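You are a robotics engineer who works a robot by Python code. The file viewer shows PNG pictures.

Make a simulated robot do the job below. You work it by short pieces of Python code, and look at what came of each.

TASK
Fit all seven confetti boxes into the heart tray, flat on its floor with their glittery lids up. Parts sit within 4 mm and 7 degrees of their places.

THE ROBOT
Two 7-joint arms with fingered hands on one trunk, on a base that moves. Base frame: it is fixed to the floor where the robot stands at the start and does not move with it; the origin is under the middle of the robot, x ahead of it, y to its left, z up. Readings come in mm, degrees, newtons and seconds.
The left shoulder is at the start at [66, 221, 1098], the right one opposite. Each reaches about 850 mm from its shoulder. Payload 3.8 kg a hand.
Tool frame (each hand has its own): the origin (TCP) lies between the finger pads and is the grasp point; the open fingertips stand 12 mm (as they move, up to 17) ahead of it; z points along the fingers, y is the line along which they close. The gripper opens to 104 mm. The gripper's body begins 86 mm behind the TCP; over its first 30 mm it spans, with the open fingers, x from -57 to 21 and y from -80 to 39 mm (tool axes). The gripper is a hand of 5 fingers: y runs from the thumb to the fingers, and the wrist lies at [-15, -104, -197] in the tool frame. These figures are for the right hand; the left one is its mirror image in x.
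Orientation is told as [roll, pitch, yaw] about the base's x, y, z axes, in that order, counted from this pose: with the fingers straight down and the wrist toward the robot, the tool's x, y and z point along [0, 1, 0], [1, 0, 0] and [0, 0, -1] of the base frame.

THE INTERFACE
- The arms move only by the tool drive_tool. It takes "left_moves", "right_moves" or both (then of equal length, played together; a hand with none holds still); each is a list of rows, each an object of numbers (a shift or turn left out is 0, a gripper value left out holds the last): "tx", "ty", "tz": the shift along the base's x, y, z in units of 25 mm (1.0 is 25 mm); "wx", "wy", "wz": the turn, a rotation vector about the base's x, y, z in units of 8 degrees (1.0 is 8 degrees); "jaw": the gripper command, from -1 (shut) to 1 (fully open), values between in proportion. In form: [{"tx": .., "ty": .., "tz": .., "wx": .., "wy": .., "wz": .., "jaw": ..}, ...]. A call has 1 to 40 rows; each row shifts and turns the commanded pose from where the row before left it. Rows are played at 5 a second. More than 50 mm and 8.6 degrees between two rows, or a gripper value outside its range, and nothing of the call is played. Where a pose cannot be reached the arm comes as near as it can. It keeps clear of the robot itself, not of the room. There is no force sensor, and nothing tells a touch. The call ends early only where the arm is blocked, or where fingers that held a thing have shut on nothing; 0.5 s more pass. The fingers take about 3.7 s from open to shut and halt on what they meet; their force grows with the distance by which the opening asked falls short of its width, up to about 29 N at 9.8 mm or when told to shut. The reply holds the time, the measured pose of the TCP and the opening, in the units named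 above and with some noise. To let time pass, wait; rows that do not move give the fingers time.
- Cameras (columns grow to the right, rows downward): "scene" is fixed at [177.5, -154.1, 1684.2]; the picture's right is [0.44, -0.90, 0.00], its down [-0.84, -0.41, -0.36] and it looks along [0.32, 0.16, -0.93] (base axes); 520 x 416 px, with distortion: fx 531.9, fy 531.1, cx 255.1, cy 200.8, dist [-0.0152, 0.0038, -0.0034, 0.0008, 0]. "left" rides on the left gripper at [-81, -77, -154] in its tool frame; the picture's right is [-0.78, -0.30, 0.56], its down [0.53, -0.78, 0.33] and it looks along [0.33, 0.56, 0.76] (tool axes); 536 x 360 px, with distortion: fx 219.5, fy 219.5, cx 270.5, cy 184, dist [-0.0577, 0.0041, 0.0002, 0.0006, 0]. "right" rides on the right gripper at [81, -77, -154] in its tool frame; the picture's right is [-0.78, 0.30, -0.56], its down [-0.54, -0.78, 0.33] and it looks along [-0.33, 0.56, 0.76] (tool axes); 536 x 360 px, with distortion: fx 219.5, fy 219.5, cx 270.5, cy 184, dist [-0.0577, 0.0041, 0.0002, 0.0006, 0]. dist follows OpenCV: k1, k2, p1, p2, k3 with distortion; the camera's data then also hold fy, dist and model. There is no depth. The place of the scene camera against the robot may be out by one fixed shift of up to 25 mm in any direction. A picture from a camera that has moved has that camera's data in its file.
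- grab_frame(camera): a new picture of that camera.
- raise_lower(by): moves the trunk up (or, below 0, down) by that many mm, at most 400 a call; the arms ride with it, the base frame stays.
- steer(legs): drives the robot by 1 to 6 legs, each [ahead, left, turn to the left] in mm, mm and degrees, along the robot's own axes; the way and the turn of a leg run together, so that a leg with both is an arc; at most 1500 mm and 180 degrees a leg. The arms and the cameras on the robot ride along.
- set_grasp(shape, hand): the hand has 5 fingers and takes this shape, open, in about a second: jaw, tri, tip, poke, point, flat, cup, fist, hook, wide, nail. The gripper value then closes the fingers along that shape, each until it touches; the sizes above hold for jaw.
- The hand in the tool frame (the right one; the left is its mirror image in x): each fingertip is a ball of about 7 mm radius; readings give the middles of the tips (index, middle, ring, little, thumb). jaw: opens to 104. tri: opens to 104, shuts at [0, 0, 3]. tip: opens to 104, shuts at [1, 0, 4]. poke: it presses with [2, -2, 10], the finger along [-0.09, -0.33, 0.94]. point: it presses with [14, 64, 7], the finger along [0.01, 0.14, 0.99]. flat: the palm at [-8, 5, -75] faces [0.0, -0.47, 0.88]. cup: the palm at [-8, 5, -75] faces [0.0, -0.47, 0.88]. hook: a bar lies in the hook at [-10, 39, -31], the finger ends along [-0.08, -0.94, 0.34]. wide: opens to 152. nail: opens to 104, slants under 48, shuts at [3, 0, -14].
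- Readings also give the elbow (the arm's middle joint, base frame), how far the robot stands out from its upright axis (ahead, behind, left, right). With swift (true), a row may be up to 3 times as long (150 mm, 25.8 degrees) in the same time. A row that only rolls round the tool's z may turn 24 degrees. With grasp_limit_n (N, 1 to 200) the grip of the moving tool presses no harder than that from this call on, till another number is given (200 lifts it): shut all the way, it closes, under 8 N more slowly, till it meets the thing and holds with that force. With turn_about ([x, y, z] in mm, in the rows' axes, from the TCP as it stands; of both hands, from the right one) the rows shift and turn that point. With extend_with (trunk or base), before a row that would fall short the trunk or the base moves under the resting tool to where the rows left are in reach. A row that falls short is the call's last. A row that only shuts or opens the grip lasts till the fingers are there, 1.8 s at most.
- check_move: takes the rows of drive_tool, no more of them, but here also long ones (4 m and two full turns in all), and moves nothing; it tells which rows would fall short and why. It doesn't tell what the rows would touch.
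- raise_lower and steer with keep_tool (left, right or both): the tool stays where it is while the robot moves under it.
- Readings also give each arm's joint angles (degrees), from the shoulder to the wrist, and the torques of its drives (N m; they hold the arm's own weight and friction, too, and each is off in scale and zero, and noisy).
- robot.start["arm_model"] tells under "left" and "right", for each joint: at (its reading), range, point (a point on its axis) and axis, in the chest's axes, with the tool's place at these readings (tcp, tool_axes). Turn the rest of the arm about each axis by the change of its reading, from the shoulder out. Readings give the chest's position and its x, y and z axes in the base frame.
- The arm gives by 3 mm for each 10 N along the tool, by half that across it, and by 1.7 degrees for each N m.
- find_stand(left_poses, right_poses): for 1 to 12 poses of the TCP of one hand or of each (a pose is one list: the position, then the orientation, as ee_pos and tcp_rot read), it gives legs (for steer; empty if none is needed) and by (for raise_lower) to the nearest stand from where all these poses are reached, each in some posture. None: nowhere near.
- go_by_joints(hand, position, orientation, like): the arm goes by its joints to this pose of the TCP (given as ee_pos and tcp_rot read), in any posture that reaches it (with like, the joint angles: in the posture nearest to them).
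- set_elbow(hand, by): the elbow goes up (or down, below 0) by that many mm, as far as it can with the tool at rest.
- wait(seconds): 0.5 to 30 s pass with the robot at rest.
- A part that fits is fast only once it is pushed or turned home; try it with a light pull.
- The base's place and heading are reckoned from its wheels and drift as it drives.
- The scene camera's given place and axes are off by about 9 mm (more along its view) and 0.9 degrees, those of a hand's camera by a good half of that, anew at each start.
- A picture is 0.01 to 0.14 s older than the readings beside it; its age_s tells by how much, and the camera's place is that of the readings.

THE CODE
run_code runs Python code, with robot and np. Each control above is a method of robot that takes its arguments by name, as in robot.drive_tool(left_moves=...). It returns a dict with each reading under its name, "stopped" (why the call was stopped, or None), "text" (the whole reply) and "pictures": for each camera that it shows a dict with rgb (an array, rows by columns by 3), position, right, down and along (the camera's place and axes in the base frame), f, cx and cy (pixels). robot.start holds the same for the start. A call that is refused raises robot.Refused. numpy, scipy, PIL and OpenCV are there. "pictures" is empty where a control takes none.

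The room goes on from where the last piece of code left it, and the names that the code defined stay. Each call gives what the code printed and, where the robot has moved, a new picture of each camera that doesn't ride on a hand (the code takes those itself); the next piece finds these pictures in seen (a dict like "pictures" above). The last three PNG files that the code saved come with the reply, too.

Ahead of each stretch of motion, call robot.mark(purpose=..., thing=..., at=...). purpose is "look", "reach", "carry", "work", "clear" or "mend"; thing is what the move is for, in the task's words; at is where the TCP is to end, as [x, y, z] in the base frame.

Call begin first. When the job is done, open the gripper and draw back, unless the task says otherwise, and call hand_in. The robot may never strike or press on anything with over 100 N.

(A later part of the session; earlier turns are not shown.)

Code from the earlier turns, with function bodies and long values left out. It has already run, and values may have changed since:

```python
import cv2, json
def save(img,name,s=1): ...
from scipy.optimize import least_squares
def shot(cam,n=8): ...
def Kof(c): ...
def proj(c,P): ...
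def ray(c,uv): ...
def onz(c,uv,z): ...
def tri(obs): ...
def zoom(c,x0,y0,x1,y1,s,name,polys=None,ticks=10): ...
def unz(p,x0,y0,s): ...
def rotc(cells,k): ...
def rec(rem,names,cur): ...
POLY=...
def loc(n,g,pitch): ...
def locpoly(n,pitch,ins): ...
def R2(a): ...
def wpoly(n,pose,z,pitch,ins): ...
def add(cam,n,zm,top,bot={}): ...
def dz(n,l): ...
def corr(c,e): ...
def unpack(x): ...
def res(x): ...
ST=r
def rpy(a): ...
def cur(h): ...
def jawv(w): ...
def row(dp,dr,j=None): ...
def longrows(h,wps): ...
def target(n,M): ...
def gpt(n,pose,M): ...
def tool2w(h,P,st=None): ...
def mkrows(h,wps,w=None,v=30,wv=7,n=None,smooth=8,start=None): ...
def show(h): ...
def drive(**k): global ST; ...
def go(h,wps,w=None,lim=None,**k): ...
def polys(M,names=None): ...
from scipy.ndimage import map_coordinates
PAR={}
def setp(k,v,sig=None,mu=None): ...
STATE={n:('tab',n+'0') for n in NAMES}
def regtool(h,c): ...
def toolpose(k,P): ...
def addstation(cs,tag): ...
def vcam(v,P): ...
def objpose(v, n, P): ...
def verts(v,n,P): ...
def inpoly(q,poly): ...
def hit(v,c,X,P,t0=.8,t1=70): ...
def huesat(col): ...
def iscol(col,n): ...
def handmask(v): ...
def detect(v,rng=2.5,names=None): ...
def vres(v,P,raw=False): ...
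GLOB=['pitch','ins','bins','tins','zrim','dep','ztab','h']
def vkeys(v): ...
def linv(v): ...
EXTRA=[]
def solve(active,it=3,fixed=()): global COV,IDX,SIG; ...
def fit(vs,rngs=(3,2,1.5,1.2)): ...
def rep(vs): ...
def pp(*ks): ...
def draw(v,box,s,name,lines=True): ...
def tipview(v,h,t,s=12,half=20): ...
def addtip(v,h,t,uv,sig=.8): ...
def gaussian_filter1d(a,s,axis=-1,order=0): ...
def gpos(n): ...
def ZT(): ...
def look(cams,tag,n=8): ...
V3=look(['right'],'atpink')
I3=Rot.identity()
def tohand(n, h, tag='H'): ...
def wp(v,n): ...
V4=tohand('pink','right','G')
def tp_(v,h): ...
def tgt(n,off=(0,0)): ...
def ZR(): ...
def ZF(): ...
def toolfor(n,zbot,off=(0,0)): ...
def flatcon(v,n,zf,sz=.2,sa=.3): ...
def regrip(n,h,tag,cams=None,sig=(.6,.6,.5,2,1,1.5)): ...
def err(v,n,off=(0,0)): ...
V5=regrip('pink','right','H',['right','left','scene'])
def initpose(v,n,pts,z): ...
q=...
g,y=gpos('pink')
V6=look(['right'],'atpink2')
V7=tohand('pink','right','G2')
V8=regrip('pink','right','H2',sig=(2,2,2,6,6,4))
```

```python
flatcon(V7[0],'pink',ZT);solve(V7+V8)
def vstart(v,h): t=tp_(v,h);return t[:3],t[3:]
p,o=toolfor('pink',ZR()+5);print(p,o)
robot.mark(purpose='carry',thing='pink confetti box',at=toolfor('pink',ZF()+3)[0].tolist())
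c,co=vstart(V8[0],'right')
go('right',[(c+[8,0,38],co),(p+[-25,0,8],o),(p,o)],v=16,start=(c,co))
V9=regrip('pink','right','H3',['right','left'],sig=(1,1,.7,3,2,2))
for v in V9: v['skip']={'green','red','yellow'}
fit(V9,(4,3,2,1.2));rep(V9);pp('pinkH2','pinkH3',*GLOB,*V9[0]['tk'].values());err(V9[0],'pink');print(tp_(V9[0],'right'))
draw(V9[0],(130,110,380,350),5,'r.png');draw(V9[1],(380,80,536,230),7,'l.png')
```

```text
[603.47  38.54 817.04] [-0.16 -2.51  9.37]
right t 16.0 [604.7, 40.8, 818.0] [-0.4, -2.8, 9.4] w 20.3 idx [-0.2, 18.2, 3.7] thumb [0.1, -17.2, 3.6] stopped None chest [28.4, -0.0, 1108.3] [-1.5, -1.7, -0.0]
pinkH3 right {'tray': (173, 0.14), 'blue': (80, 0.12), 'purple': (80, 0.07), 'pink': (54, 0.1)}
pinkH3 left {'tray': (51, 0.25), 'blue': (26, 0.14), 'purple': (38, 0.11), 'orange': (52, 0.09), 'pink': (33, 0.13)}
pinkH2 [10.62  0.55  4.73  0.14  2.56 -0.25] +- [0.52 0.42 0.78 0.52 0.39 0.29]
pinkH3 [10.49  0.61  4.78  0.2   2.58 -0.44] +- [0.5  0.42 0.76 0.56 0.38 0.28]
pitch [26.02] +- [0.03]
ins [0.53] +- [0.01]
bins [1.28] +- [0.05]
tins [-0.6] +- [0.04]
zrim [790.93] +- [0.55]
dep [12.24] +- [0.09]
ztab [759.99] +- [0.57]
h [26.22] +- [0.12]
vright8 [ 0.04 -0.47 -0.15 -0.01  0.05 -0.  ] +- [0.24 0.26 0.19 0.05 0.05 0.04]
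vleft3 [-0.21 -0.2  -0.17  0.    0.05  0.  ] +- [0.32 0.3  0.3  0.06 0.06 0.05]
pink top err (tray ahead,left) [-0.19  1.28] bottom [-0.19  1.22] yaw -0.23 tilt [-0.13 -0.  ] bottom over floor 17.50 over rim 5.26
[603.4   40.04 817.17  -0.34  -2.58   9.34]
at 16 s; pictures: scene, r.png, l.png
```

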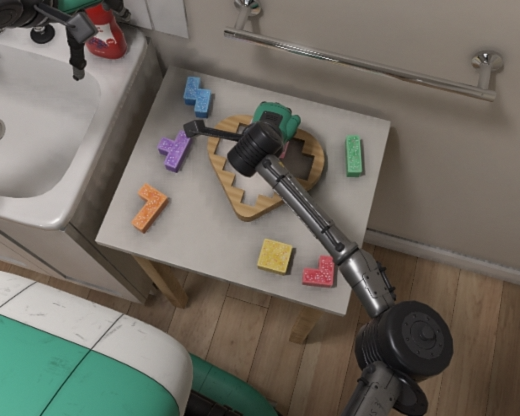

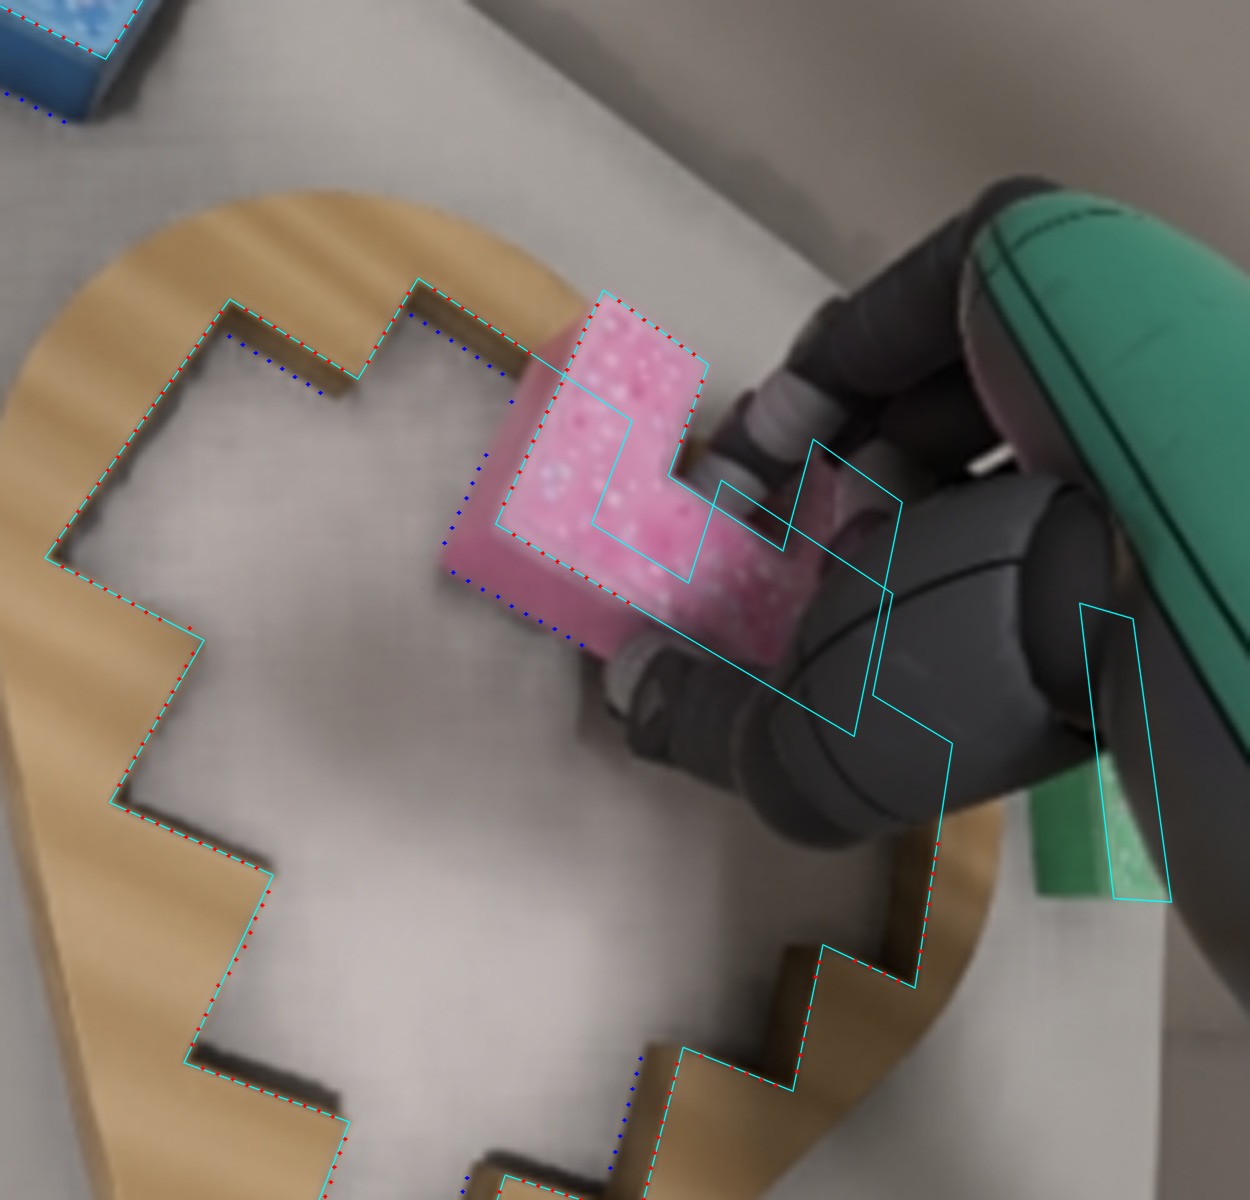

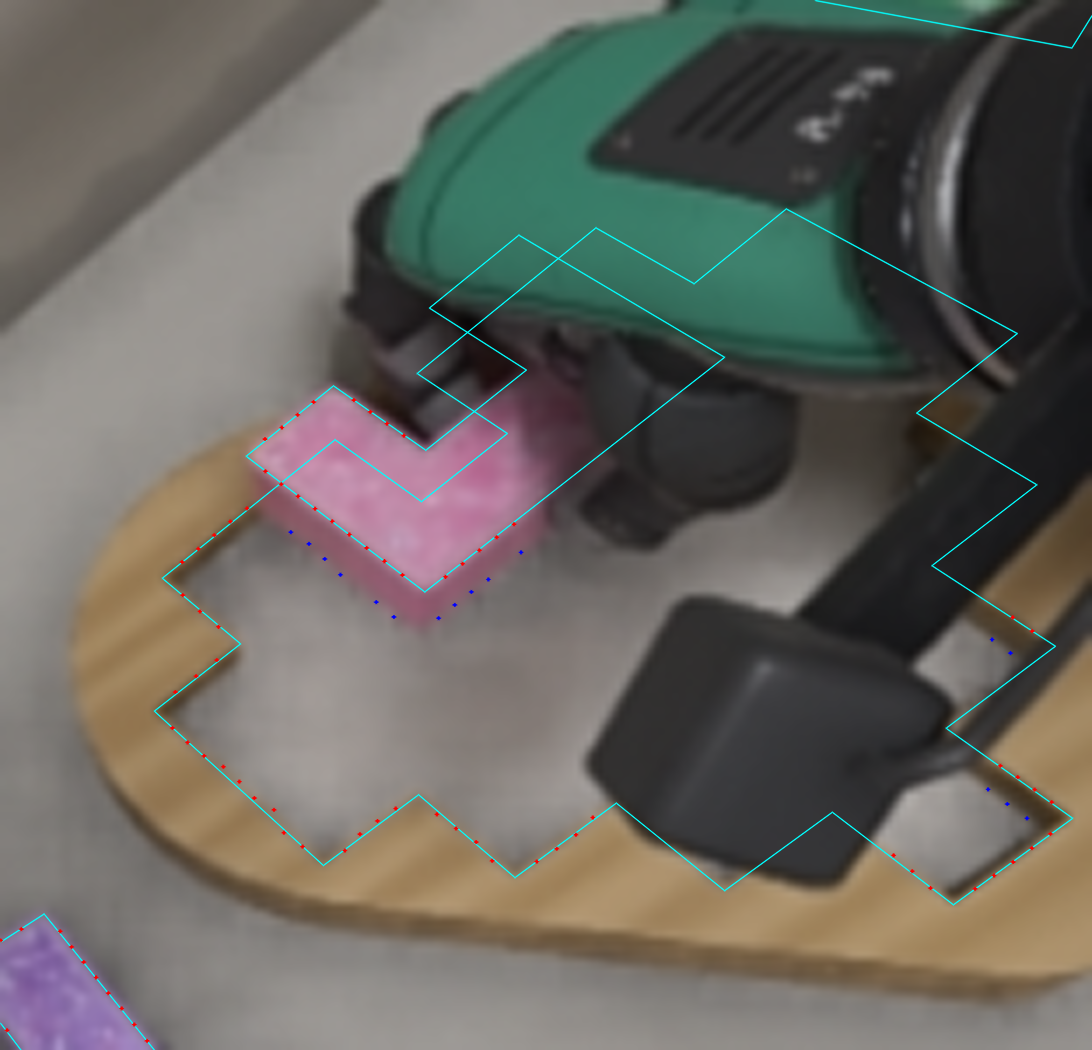

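```python
def insert(n,h,v,zb,off=(0,0),first=2.0,step=4.5):
    c,co=vstart(v,h);p,o=toolfor(n,zb,off);d=p-c;first=min(first,max(-d[2],0))
    rows=[row([d[0],d[1],-first],rpy(o)*rpy(co).inv())];rem=d[2]+first;k=int(np.ceil(abs(rem)/step))
    if k: 
        w=np.r_[.5,np.ones(k)] if k>1 else np.ones(1)
        rows+=[row([0,0,rem*a/w.sum()],I3) for a in w]
    print('delta',d);drive(**{h+'_moves':rows})
insert('pink','right',V9[0],ZF()+2.0,(.3,0))
V10=regrip('pink','right','H4',['right','left'],sig=(1,1,.7,3,2,2))
for v in V10: v['skip']={'green','red','yellow'}
fit(V10,(4,3,2,1.2));rep(V10);pp('pinkH3','pinkH4',*V10[0]['tk'].values());err(V10[0],'pink');print(tp_(V10[0],'right'))
draw(V10[0],(130,110,380,350),5,'r.png');draw(V10[1],(380,80,536,230),7,'l.png',False)
```

```text
delta [  0.69  -1.21 -15.5 ]
right t 17.5 [603.9, 38.7, 801.3] [-0.2, -2.7, 9.9] w 20.4 idx [0.1, 17.0, 4.1] thumb [0.4, -19.2, 3.3] stopped None chest [28.2, -0.8, 1107.5] [-1.5, -1.7, -0.0]
pinkH4 right {'tray': (179, 0.17), 'blue': (100, 0.16), 'purple': (79, 0.07), 'pink': (53, 0.09)}
pinkH4 left {'tray': (51, 0.24), 'blue': (25, 0.14), 'purple': (38, 0.11), 'orange': (52, 0.1), 'pink': (29, 0.08)}
pinkH3 [10.34  0.65  4.89  0.17  2.63 -0.48] +- [0.48 0.4  0.7  0.55 0.36 0.27]
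pinkH4 [9.77 0.63 5.08 0.33 1.92 0.64] +- [0.5  0.41 0.74 0.45 0.42 0.27]
vright9 [-0.74  0.55 -0.64 -0.02  0.01 -0.01] +- [0.21 0.22 0.17 0.04 0.05 0.03]
vleft4 [-0.13 -0.13 -0.1   0.    0.04  0.01] +- [0.31 0.29 0.29 0.06 0.06 0.05]
pink top err (tray ahead,left) [-1.07 -0.26] bottom [-0.73 -0.27] yaw 1.38 tilt [-0.04 -0.75] bottom over floor 1.80 over rim -10.42
[603.73  38.17 801.22  -0.34  -2.67   9.83]
at 18 s; pictures: scene, r.png, l.png
```

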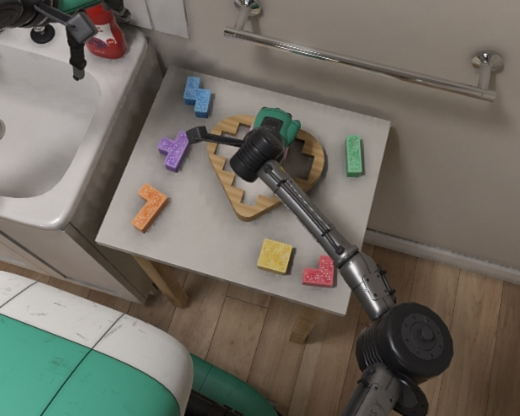

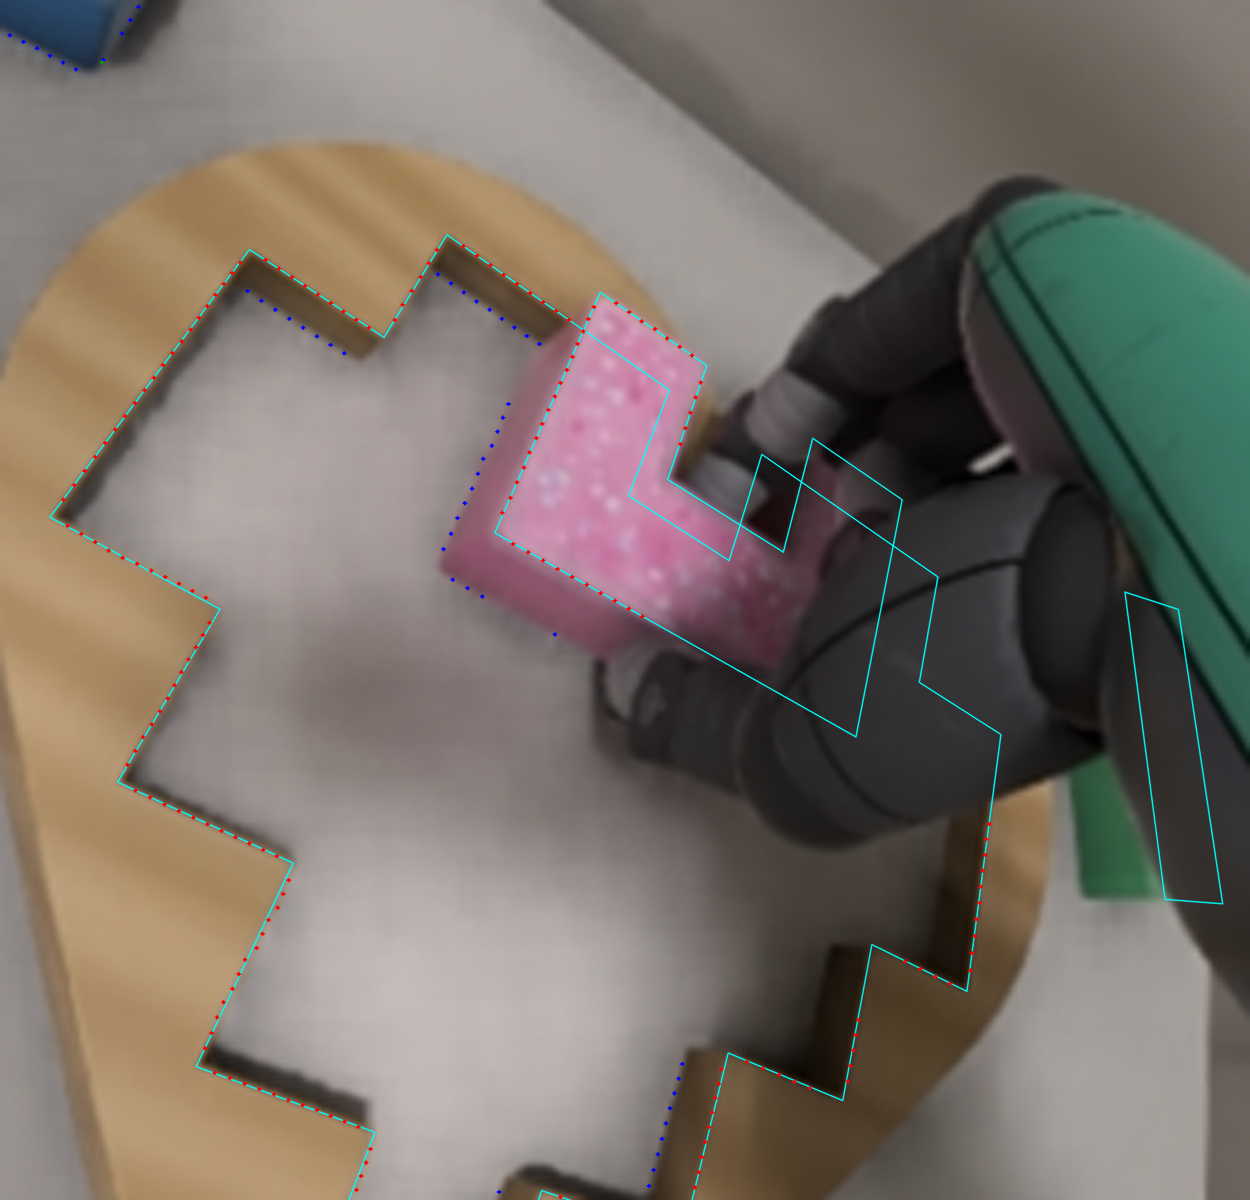

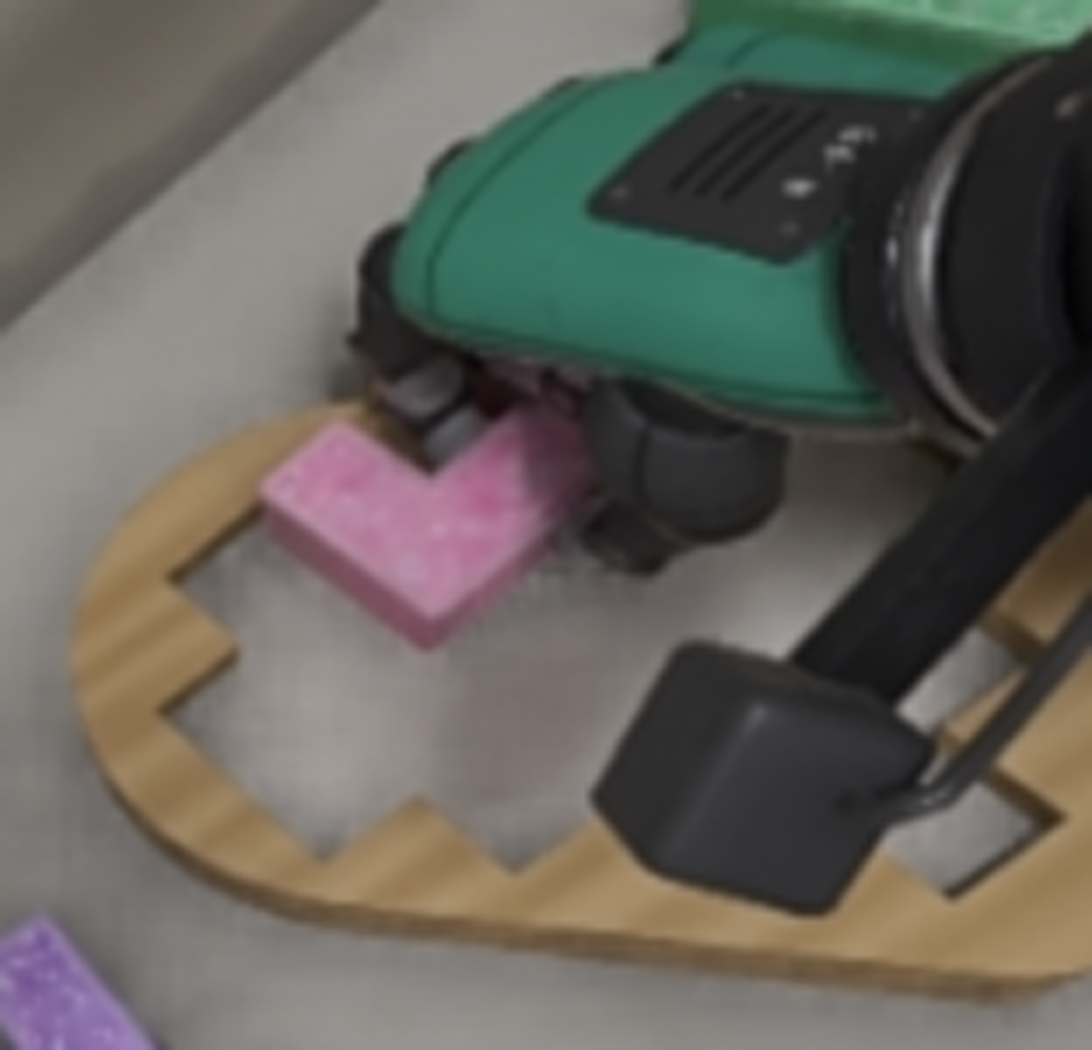

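```python
c,co=vstart(V10[0],'right');p,o=toolfor('pink',ZF()+2.2,(.3,0));print(p-c,o-co)
drive(right_moves=[row(p-c,rpy(o)*rpy(co).inv())])
V11=regrip('pink','right','H5',['right','left'],sig=(1,1,.7,3,2,2))
for v in V11: v['skip']={'green','red','yellow'}
fit(V11,(3,2,1.2));rep(V11);pp('pinkH4','pinkH5',*V11[0]['tk'].values());err(V11[0],'pink');print(tp_(V11[0],'right'))
```

```text
[1.19 0.69 0.53] [ 0.03  0.75 -1.38]
right t 18.0 [606.7, 40.1, 801.4] [0.0, -2.0, 8.3] w 20.4 idx [0.1, 17.0, 4.1] thumb [0.4, -19.2, 3.3] stopped None chest [28.2, -0.7, 1107.5] [-1.5, -1.7, -0.0]
pinkH5 right {'tray': (169, 0.15), 'blue': (99, 0.16), 'purple': (74, 0.05), 'pink': (50, 0.11)}
pinkH5 left {'tray': (59, 0.2), 'blue': (24, 0.15), 'purple': (38, 0.11), 'orange': (53, 0.1), 'pink': (30, 0.11)}
pinkH4 [9.67 0.76 5.23 0.34 1.93 0.59] +- [0.48 0.4  0.7  0.44 0.39 0.27]
pinkH5 [9.55 0.68 5.19 0.41 1.82 0.52] +- [0.51 0.41 0.77 0.48 0.45 0.28]
vright10 [0.13 0.62 0.63 0.08 0.04 0.04] +- [0.19 0.19 0.16 0.04 0.05 0.03]
vleft5 [-0.11 -0.17 -0.14  0.02  0.03  0.  ] +- [0.3  0.28 0.28 0.06 0.06 0.04]
pink top err (tray ahead,left) [0.63 0.31] bottom [0.71 0.51] yaw -0.22 tilt [ 0.43 -0.18] bottom over floor 1.85 over rim -10.36
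[605.28  39.18 801.33   0.04  -1.99   8.29]
at 18 s; pictures: scene
```

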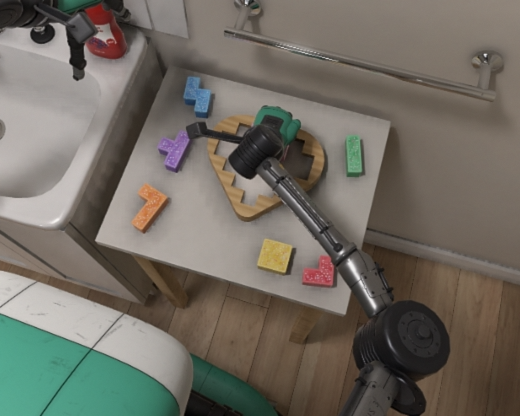

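```python
c,co=vstart(V11[0],'right')
robot.mark(purpose='clear',thing='pink confetti box',at=(c+[0,0,28]).tolist())
drive(right_moves=[dict(jaw=jawv(38))])
g,y=gpos('red')
robot.mark(purpose='reach',thing='red confetti box',at=[*g.tolist(),ZT()-5])
rows=mkrows('right',[(c+[0,0,34],co),([*g,ZT()+42],[0,-1,y]),([*g,ZT()+18],[0,-1,y])],w=66,v=24,smooth=6,start=(c,co))
for a in rows[:2]: a['jaw']=jawv(38)
drive(right_moves=rows)
def placed(n,v,tag='T'):
    w=wp(v,n);setp(n+tag,w[[0,1,5]],[3,3,3]);STATE[n]=('tray',n+tag)
placed('pink',V11[0])
V12=look(['right','left','scene'],'abovered');V12[2]['skip']={'red','yellow','green'};V12[1]['skip']={'green','red','yellow'};V12[0]['skip']={'green'}
fit(V12);rep(V12);err(V12[0],'pink');print(tp_(V12[0],'right'),gpos('red'),ZT())
draw(V12[0],(100,20,380,320),4,'r.png');draw(V12[1],(380,80,536,230),7,'l.png')
```

```text
right t 19.7 [606.7, 39.8, 801.7] [0.1, -2.1, 8.3] w 36.9 idx [-0.2, 25.9, 4.0] thumb [-0.4, -27.5, 3.0] stopped None chest [28.1, -0.8, 1107.5] [-1.5, -1.7, -0.0]
right t 23.2 [438.9, -153.5, 804.9] [0.1, -0.9, 20.1] w 68.0 idx [0.0, 40.7, 3.7] thumb [-0.5, -41.4, 3.0] stopped None chest [26.6, -0.2, 1107.7] [-1.5, -1.7, -0.0]
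abovered right {'tray': (88, 0.16), 'pink': (69, 0.29), 'yellow': (91, 0.1), 'red': (80, 0.19)}
abovered left {'tray': (131, 0.13), 'blue': (25, 0.14), 'purple': (38, 0.1), 'orange': (52, 0.1), 'pink': (72, 0.15)}
abovered scene {'tray': (75, 0.19), 'blue': (27, 0.14), 'purple': (32, 0.12), 'orange': (47, 0.07), 'pink': (50, 0.17)}
pink top err (tray ahead,left) [0.33 0.22] bottom [0.33 0.22] yaw -0.29 tilt [0. 0.] bottom over floor 0.00 over rim -12.30
[ 439.34 -154.49  804.51   -0.01   -0.9    19.91] (array([ 440.23, -153.89]), np.float64(19.792611980949363)) 785.9905309222247
at 23 s; pictures: scene, r.png, l.png
```

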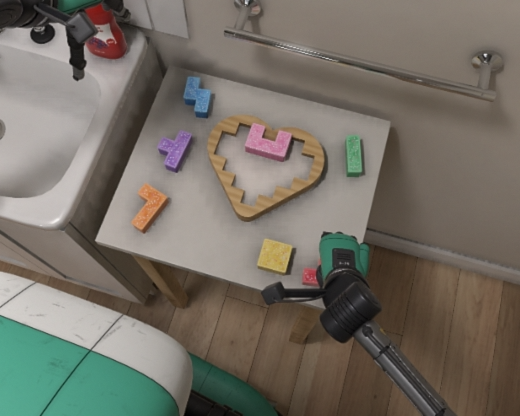

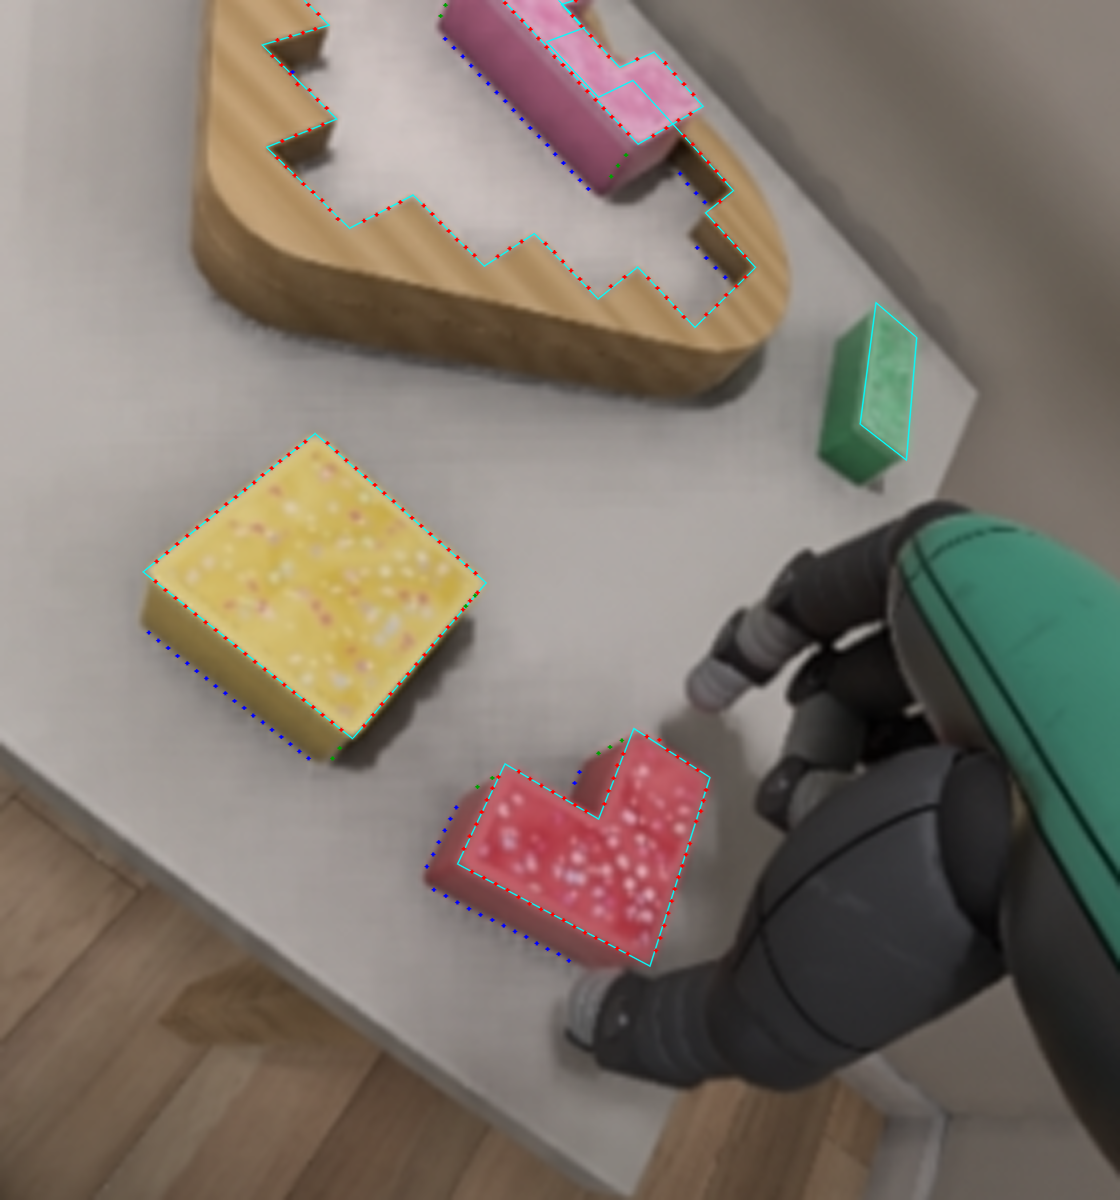

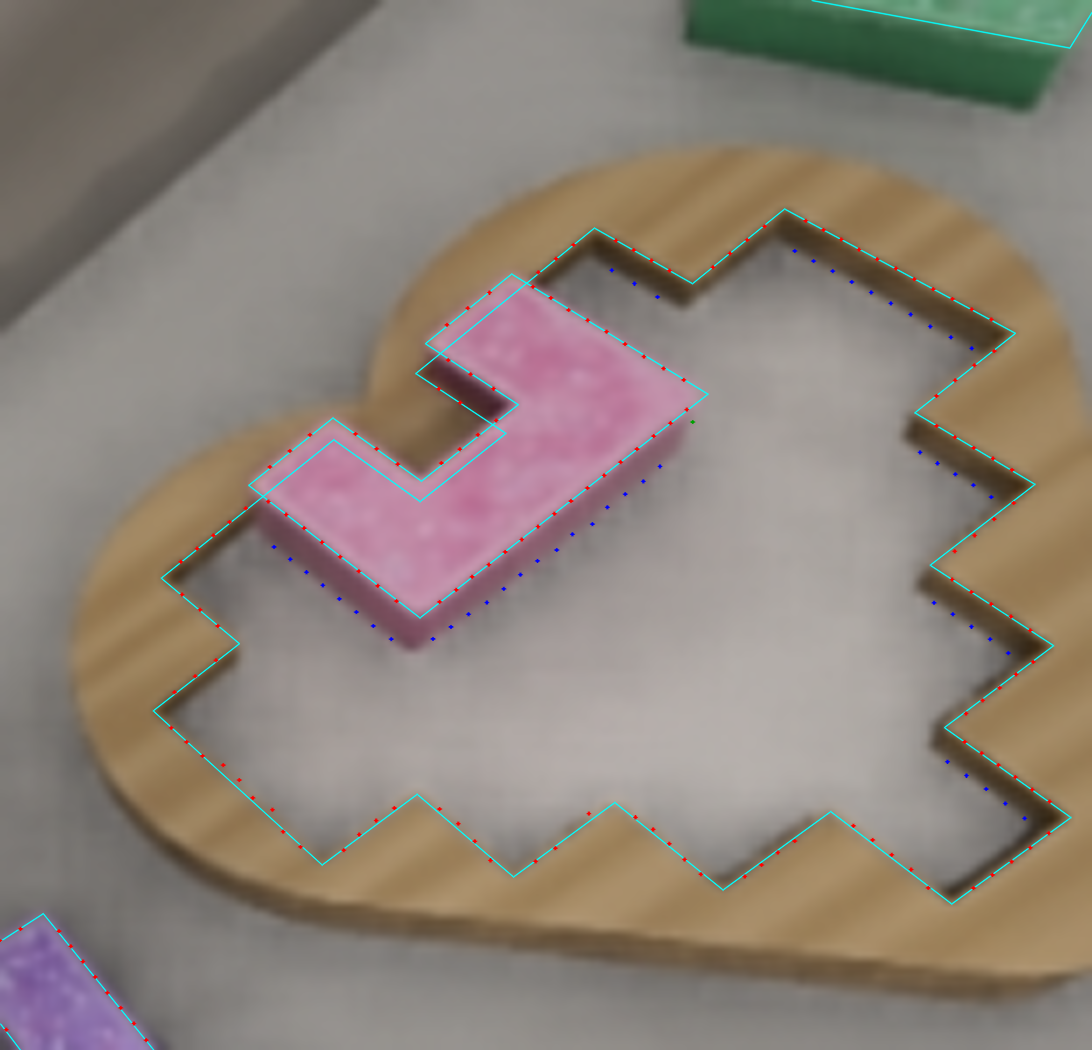

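```python
def pick(n,h,v,depth=4.7,pitch=-1,skip=(),lim=6):
    g,y=gpos(n)
    rows=mkrows(h,[([*g,ZT()-depth],[0,pitch,y])],v=9,start=vstart(v,h))+[dict(jaw=-1)]
    drive(**{h+'_moves':rows},grasp_limit_n=lim)
    vs=tohand(n,h,'G');vs[0]['skip']=set(skip);fit(vs);rep(vs);pp(n+'G');print('piece',wp(vs[0],n),'was',PAR[n+'0'],'tool',tp_(vs[0],h),ZT())
    draw(vs[0],(170,130,370,320),5,'a.png');return vs
V13=pick('red','right',V12[0],skip={'green'})
```

```text
right t 26.2 [442.5, -151.7, 782.1] [0.0, -0.9, 19.9] w 45.9 idx [0.9, 27.9, 4.3] thumb [0.0, -33.8, 3.1] stopped None chest [26.8, -0.2, 1107.6] [-1.5, -1.7, -0.0]
redG right {'tray': (82, 0.15), 'pink': (54, 0.31), 'yellow': (101, 0.13), 'red': (54, 0.16)}
redG [-7.13  6.27  4.82 -1.03  1.73 -0.64] +- [0.43 0.4  0.64 0.43 0.49 0.35]
piece [ 431.86 -149.85  786.41   -1.1     0.83   19.21] was [ 434.12 -149.7    19.78] tool [ 440.77 -153.31  781.71   -0.08   -0.9    19.85] 785.8254992560965
at 26 s; pictures: scene, a.png
```

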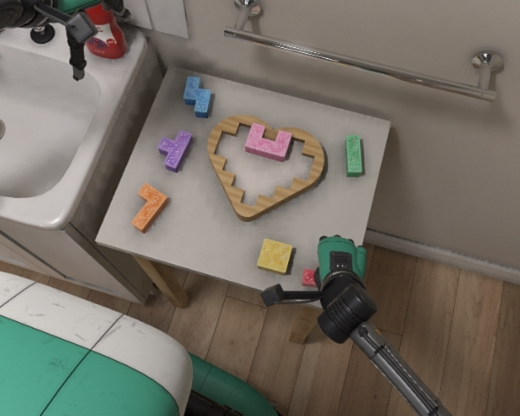

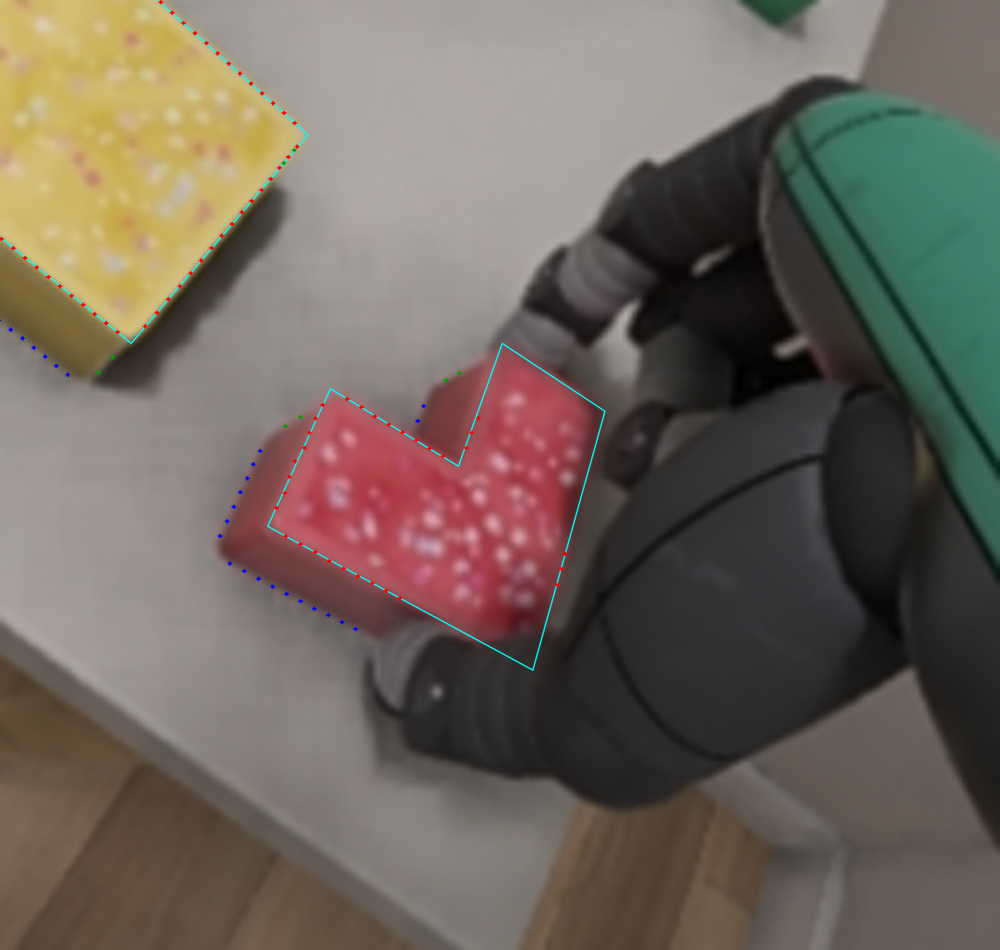

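```python
def carry(n,h,v,zb,off=(0,0),zc=None,via=None,v_=18,check=True):
    zc=zc or ZF()+26+9
    p,o=toolfor(n,zb,off);c,co=vstart(v,h);zt=toolfor(n,zc)[0][2]
    robot.mark(purpose='carry',thing=n+' confetti box',at=toolfor(n,ZF()+2)[0].tolist())
    rows=[row([0,0,3],I3)]+mkrows(h,(via or [([c[0],c[1],zt],co)])+[([p[0],p[1],zt+3],o),(p,o)],v=v_,wv=6,smooth=7,start=(c+[0,0,3],co))
    if check:
        t=robot.check_move(**{h+'_moves':rows})['text'].split('\n')[0];print(len(rows),t)
        if 'every row' not in t: return False
    drive(**{h+'_moves':rows});return True
def seeheld(n,h,tag,skip=(),cams=None,rngs=(4,3,2,1.2),sig=(1,1,.7,3,2,2)):
    oth='left' if h=='right' else 'right'
    vs=regrip(n,h,tag,cams or [h,oth],sig=sig)
    for v in vs: v['skip']=set(skip)
    fit(vs,rngs);rep(vs);pp(n+tag);err(vs[0],n);print('tool',tp_(vs[0],h))
    draw(vs[0],(130,100,400,350),4,'a.png')
    for v,nm in zip(vs[1:],('b.png','c.png')): drawtray(v,nm)
    return vs
def drawtray(v,nm,lines=True):
    u=proj(vcam(v,PAR),verts(v,'tray',PAR));Hh,Ww=v['c']['rgb'].shape[:2]
    a=np.clip(u.min(0)-25,0,[Ww-20,Hh-20]).astype(int);b=np.clip(u.max(0)+20,20,[Ww,Hh]).astype(int)
    draw(v,(a[0],a[1],b[0],b[1]),max(2,int(1000/max(b-a))),nm,lines)
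flatcon(V13[0],'red',ZT,.3,.6);solve(V13)
if carry('red','right',V13[0],ZR()+4,(0,3)):
    V14=seeheld('red','right','H1',{'green','yellow'})
```

```text
24 every row is in reach
right t 31.5 [611.5, 98.7, 816.3] [0.5, -1.6, 10.1] w 45.5 idx [0.9, 27.9, 4.3] thumb [0.0, -33.8, 3.1] stopped None chest [26.6, 0.7, 1106.1] [-1.5, -1.7, -0.0]
redH1 right {'tray': (91, 0.18), 'blue': (78, 0.18), 'purple': (129, 0.16), 'pink': (8, 0.31), 'red': (30, 0.28)}
redH1 left {'tray': (35, 0.24), 'blue': (25, 0.15), 'purple': (38, 0.1), 'orange': (52, 0.1), 'red': (14, 0.24)}
redH1 [-7.17  6.3   4.56 -1.64 -0.62 -0.09] +- [0.48 0.43 0.75 1.35 1.15 0.62]
red top err (tray ahead,left) [-0.16  3.48] bottom [0.82 2.93] yaw 0.76 tilt [-1.25 -2.14] bottom over floor 16.36 over rim 4.05
tool [610.76  99.02 816.2    0.38  -1.52   9.95]
at 31 s; pictures: scene, a.png, b.png
```

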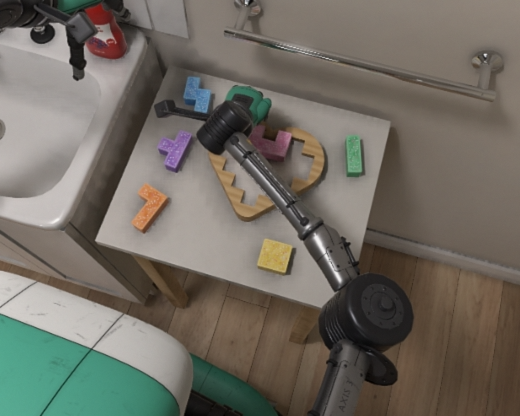

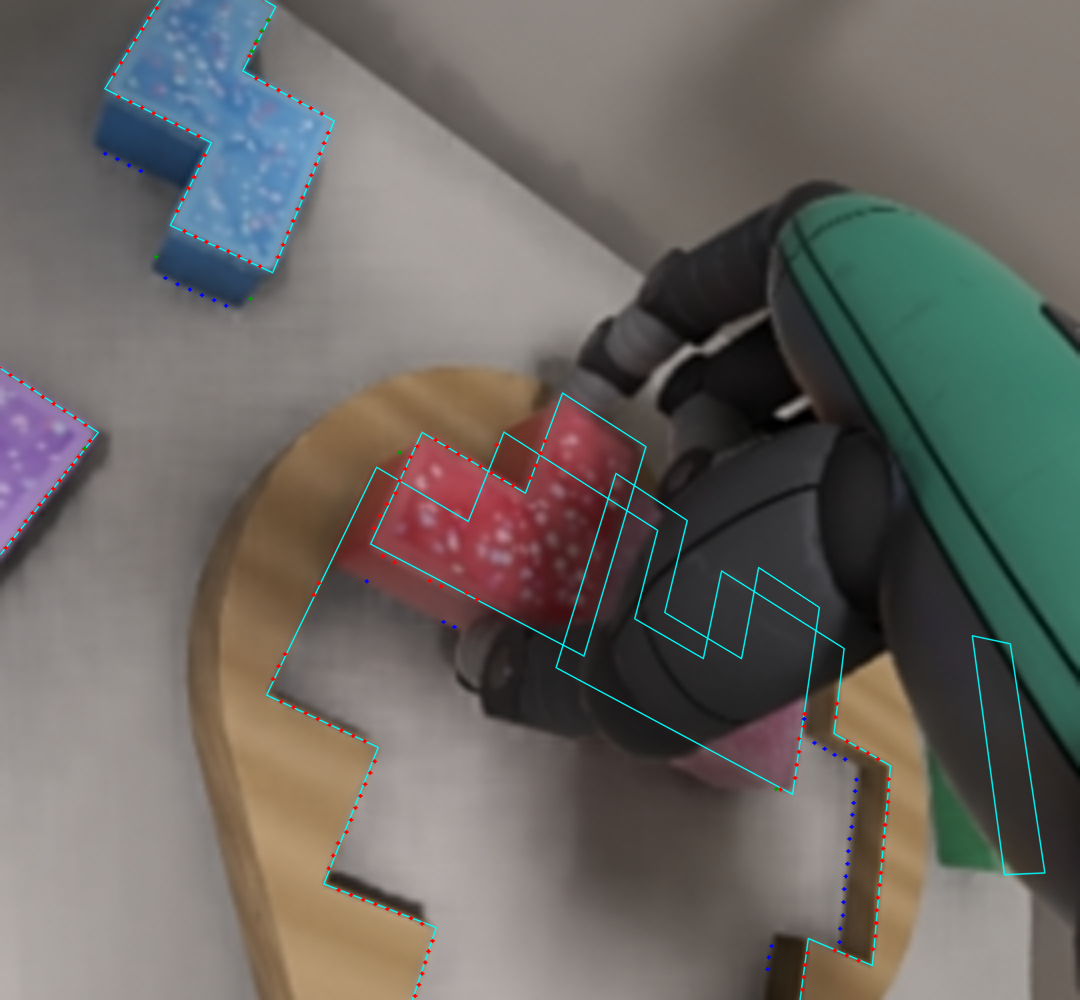

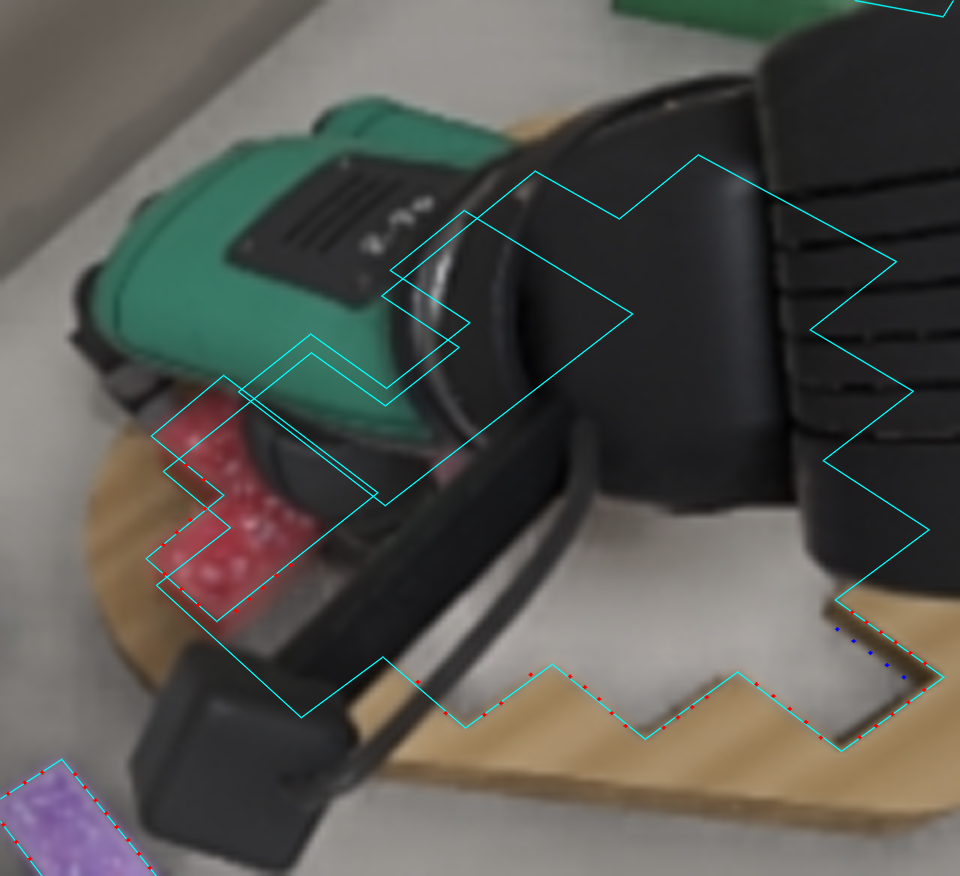

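```python
def texcon(va,vb,n,sig=.2,minc=.75):
    st=.5;ax=np.arange(-55,55.01,st);Q=np.stack(np.meshgrid(ax,ax,indexing='ij'),-1);ims=[];oks=[];sc=[]
    for v in (va,vb):
        c=vcam(v,PAR);p,T=objpose(v,n,PAR);sc.append(((p-c['position'])@c['R'][2])/c['f'])
    for v,s_ in zip((va,vb),sc):
        c=vcam(v,PAR);p,T=objpose(v,n,PAR);u=proj(c,Q.reshape(-1,2)@T[:,:2].T+p)
        L=np.log(v['c']['rgb']@[.3,.59,.11]+8);im=map_coordinates(L,[u[:,1],u[:,0]],order=3,mode='nearest').reshape(Q.shape[:2])
        ui=np.clip(np.round(u).astype(int),0,[L.shape[1]-1,L.shape[0]-1])
        ok=inpoly(Q,locpoly(n,26,2.5))&~v['mask'][ui[:,1],ui[:,0]].reshape(im.shape)&(np.abs(u-ui).max(1)<1).reshape(im.shape)
        s0=np.sqrt(max(sc)**2-s_**2+.1)*.8/st;o=ok.astype(float)
        ims.append((_gf2(im*o,s0)/(_gf2(o,s0)+1e-6)-_gf2(im*o,5)/(_gf2(o,5)+1e-6)).astype(np.float32)*ok);oks.append(ok)
    ok=oks[0]&oks[1];A=[];B=[];hs=11;R=5
    for i in range(hs+R,len(ax)-hs-R,12):
        for j in range(hs+R,len(ax)-hs-R,12):
            if ok[i-hs:i+hs+1,j-hs:j+hs+1].mean()<.85: continue
            m=cv2.matchTemplate(ims[1][i-hs-R:i+hs+R+1,j-hs-R:j+hs+R+1],ims[0][i-hs:i+hs+1,j-hs:j+hs+1],cv2.TM_CCOEFF_NORMED)
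            a,b=np.unravel_index(m.argmax(),m.shape)
            if m.max()<minc or min(a,b)==0 or max(a,b)==2*R: continue
            da=.5*(m[a-1,b]-m[a+1,b])/(m[a-1,b]-2*m[a,b]+m[a+1,b]);db=.5*(m[a,b-1]-m[a,b+1])/(m[a,b-1]-2*m[a,b]+m[a,b+1])
            A.append(Q[i,j]);B.append(Q[i,j]+st*np.array([a+da-R,b+db-R]))
    if len(A)<3: print('tex',va['tag'],vb['tag'],vb['c']['cam'],'too few',len(A));return
    A=np.array(A);B=np.array(B);U=[]
    for v,X in ((va,A),(vb,B)):
        p,T=objpose(v,n,PAR);U.append(proj(vcam(v,PAR),X@T[:,:2].T+p))
    ks={'ztab','h','zrim','dep'}
    for v in (va,vb):
        ks|={v['state'][n][1],'e_'+v['c']['cam']}|{v['tk'][k] for k in (v['c']['cam'],v['state'][n][0]) if k in v['tk']}
    def f(P):
        c=vcam(va,P);p,T=objpose(va,n,P);d=ray(c,U[0])@T;o=(c['position']-p)@T;X=o+d*(-o[2]/d[:,2:])
        p,T=objpose(vb,n,P);r=((proj(vcam(vb,P),X@T.T+p)-U[1])/sig).ravel();return r/(1+(r/2)**2)**.25
    EXTRA.append((sorted(ks),f));print('tex',va['tag'],vb['tag'],vb['c']['cam'],len(A),'shift',(B-A).mean(0),(B-A).std(0))
texcon(V12[0],V13[0],'red');texcon(V13[0],V14[0],'red');texcon(V12[0],V14[1],'red',.3)
solve(V12+V13+V14);pp('redG','redH1');print(wp(V13[0],'red'));err(V14[0],'red');rep(V14)
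a=np.hstack([np.clip(v['c']['rgb'][185:275,205:305]*k,0,255).astype(np.uint8) for v,k in ((V13[0],1.1),(V14[0],1.4))]);save(a,'a.png',7)
```

```text
Traceback (most recent call last):
  File "code26", line 33, in <module>
    texcon(V12[0],V13[0],'red');texcon(V13[0],V14[0],'red');texcon(V12[0],V14[1],'red',.3)
    ~~~~~~^^^^^^^^^^^^^^^^^^^^^
  File "code26", line 12, in texcon
    ims.append((_gf2(im*o,s0)/(_gf2(o,s0)+1e-6)-_gf2(im*o,5)/(_gf2(o,5)+1e-6)).astype(np.float32)*ok);oks.append(ok)
                ^^^^
NameError: name '_gf2' is not defined
at 31 s; pictures: none, as the robot has not moved
```

```python
from scipy.ndimage import gaussian_filter as _gf2
texcon(V12[0],V13[0],'red');texcon(V13[0],V14[0],'red');texcon(V12[0],V14[1],'red',.3)
solve(V12+V13+V14);pp('redG','redH1');print(wp(V13[0],'red'));err(V14[0],'red');rep(V14)
a=np.hstack([np.clip(v['c']['rgb'][185:275,205:305]*k,0,255).astype(np.uint8) for v,k in ((V13[0],1.1),(V14[0],1.4))]);save(a,'a.png',7)
```

```text
tex abovered redG right 18 shift [ 0.23 -0.1 ] [0.16 0.06]
tex redG redH1 right 18 shift [-0.21  0.23] [0.29 0.1 ]
tex abovered redH1 left 7 shift [ 0.15 -0.05] [0.17 0.12]
redG [-6.83  5.97  4.48 -0.83  1.07 -0.16] +- [0.38 0.36 0.49 0.28 0.3  0.19]
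redH1 [-7.03  6.27  4.16 -0.93  0.33 -0.27] +- [0.42 0.4  0.62 0.53 0.56 0.25]
[ 432.39 -150.01  785.99   -0.88    0.16   19.7 ]
red top err (tray ahead,left) [-0.01  3.45] bottom [0.53 3.21] yaw 0.59 tilt [-0.54 -1.19] bottom over floor 15.97 over rim 3.66
redH1 right {'tray': (91, 0.18), 'blue': (78, 0.17), 'purple': (129, 0.16), 'pink': (8, 0.31), 'red': (30, 0.24)}
redH1 left {'tray': (35, 0.24), 'blue': (25, 0.15), 'purple': (38, 0.11), 'orange': (52, 0.1), 'red': (14, 0.26)}
at 31 s; pictures: a.png
```

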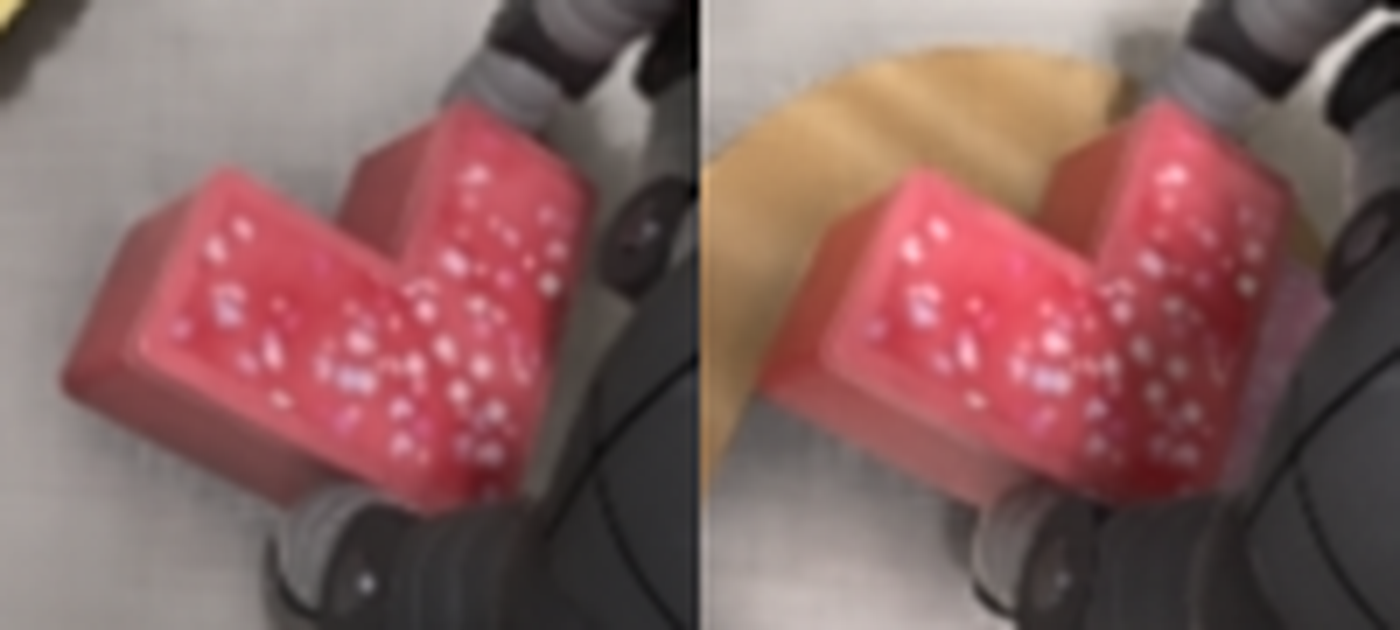

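```python
REF={'red':V12[0]}
def seeheld2(n,h,tag,prev,skip=(),cams=None,sig=(1,1,.7,3,2,2)):
    oth='left' if h=='right' else 'right'
    vs=regrip(n,h,tag,cams or [h,oth],sig=sig)
    for v in vs: v['skip']=set(skip)
    fit(vs,(3,2))
    texcon(prev,vs[0],n)
    for v in vs[1:]: texcon(REF[n],v,n,.3)
    solve(vs);fit(vs,(1.2,));rep(vs);pp(prev['state'][n][1],n+tag);err(vs[0],n);print('tool',tp_(vs[0],h))
    draw(vs[0],(130,100,400,350),4,'a.png')
    for v,nm in zip(vs[1:],('b.png','c.png')): drawtray(v,nm)
    return vs
insert('red','right',V14[0],ZF()+2.5,(.2,.4),first=1,step=4)
V15=seeheld2('red','right','H2',V14[0],{'green','yellow'})
```

```text
delta [  0.55  -3.04 -13.67]
right t 33.1 [611.7, 94.8, 802.7] [1.1, -0.4, 9.0] w 45.5 idx [0.9, 27.9, 4.3] thumb [0.0, -33.8, 3.1] stopped None chest [26.6, 0.6, 1106.1] [-1.5, -1.7, -0.0]
tex redH1 redH2 right 17 shift [-0.06  0.26] [0.32 0.03]
tex abovered redH2 left 6 shift [0.25 0.2 ] [0.21 0.06]
redH2 right {'tray': (104, 0.21), 'blue': (86, 0.13), 'purple': (127, 0.17), 'pink': (9, 0.2), 'red': (22, 0.21)}
redH2 left {'tray': (39, 0.26), 'blue': (24, 0.14), 'purple': (38, 0.12), 'orange': (52, 0.11), 'red': (9, 0.1)}
redH1 [-6.98  6.12  3.99 -0.88  0.27 -0.2 ] +- [0.41 0.38 0.59 0.49 0.53 0.23]
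redH2 [-6.88  6.02  3.79 -0.78  0.08 -0.2 ] +- [0.44 0.42 0.69 0.64 0.74 0.28]
red top err (tray ahead,left) [0.16 0.07] bottom [0.28 0.18] yaw -0.37 tilt [ 0.24 -0.26] bottom over floor 2.09 over rim -10.23
tool [611.22  95.86 802.35   1.02  -0.34   8.94]
at 33 s; pictures: scene, a.png, b.png
```

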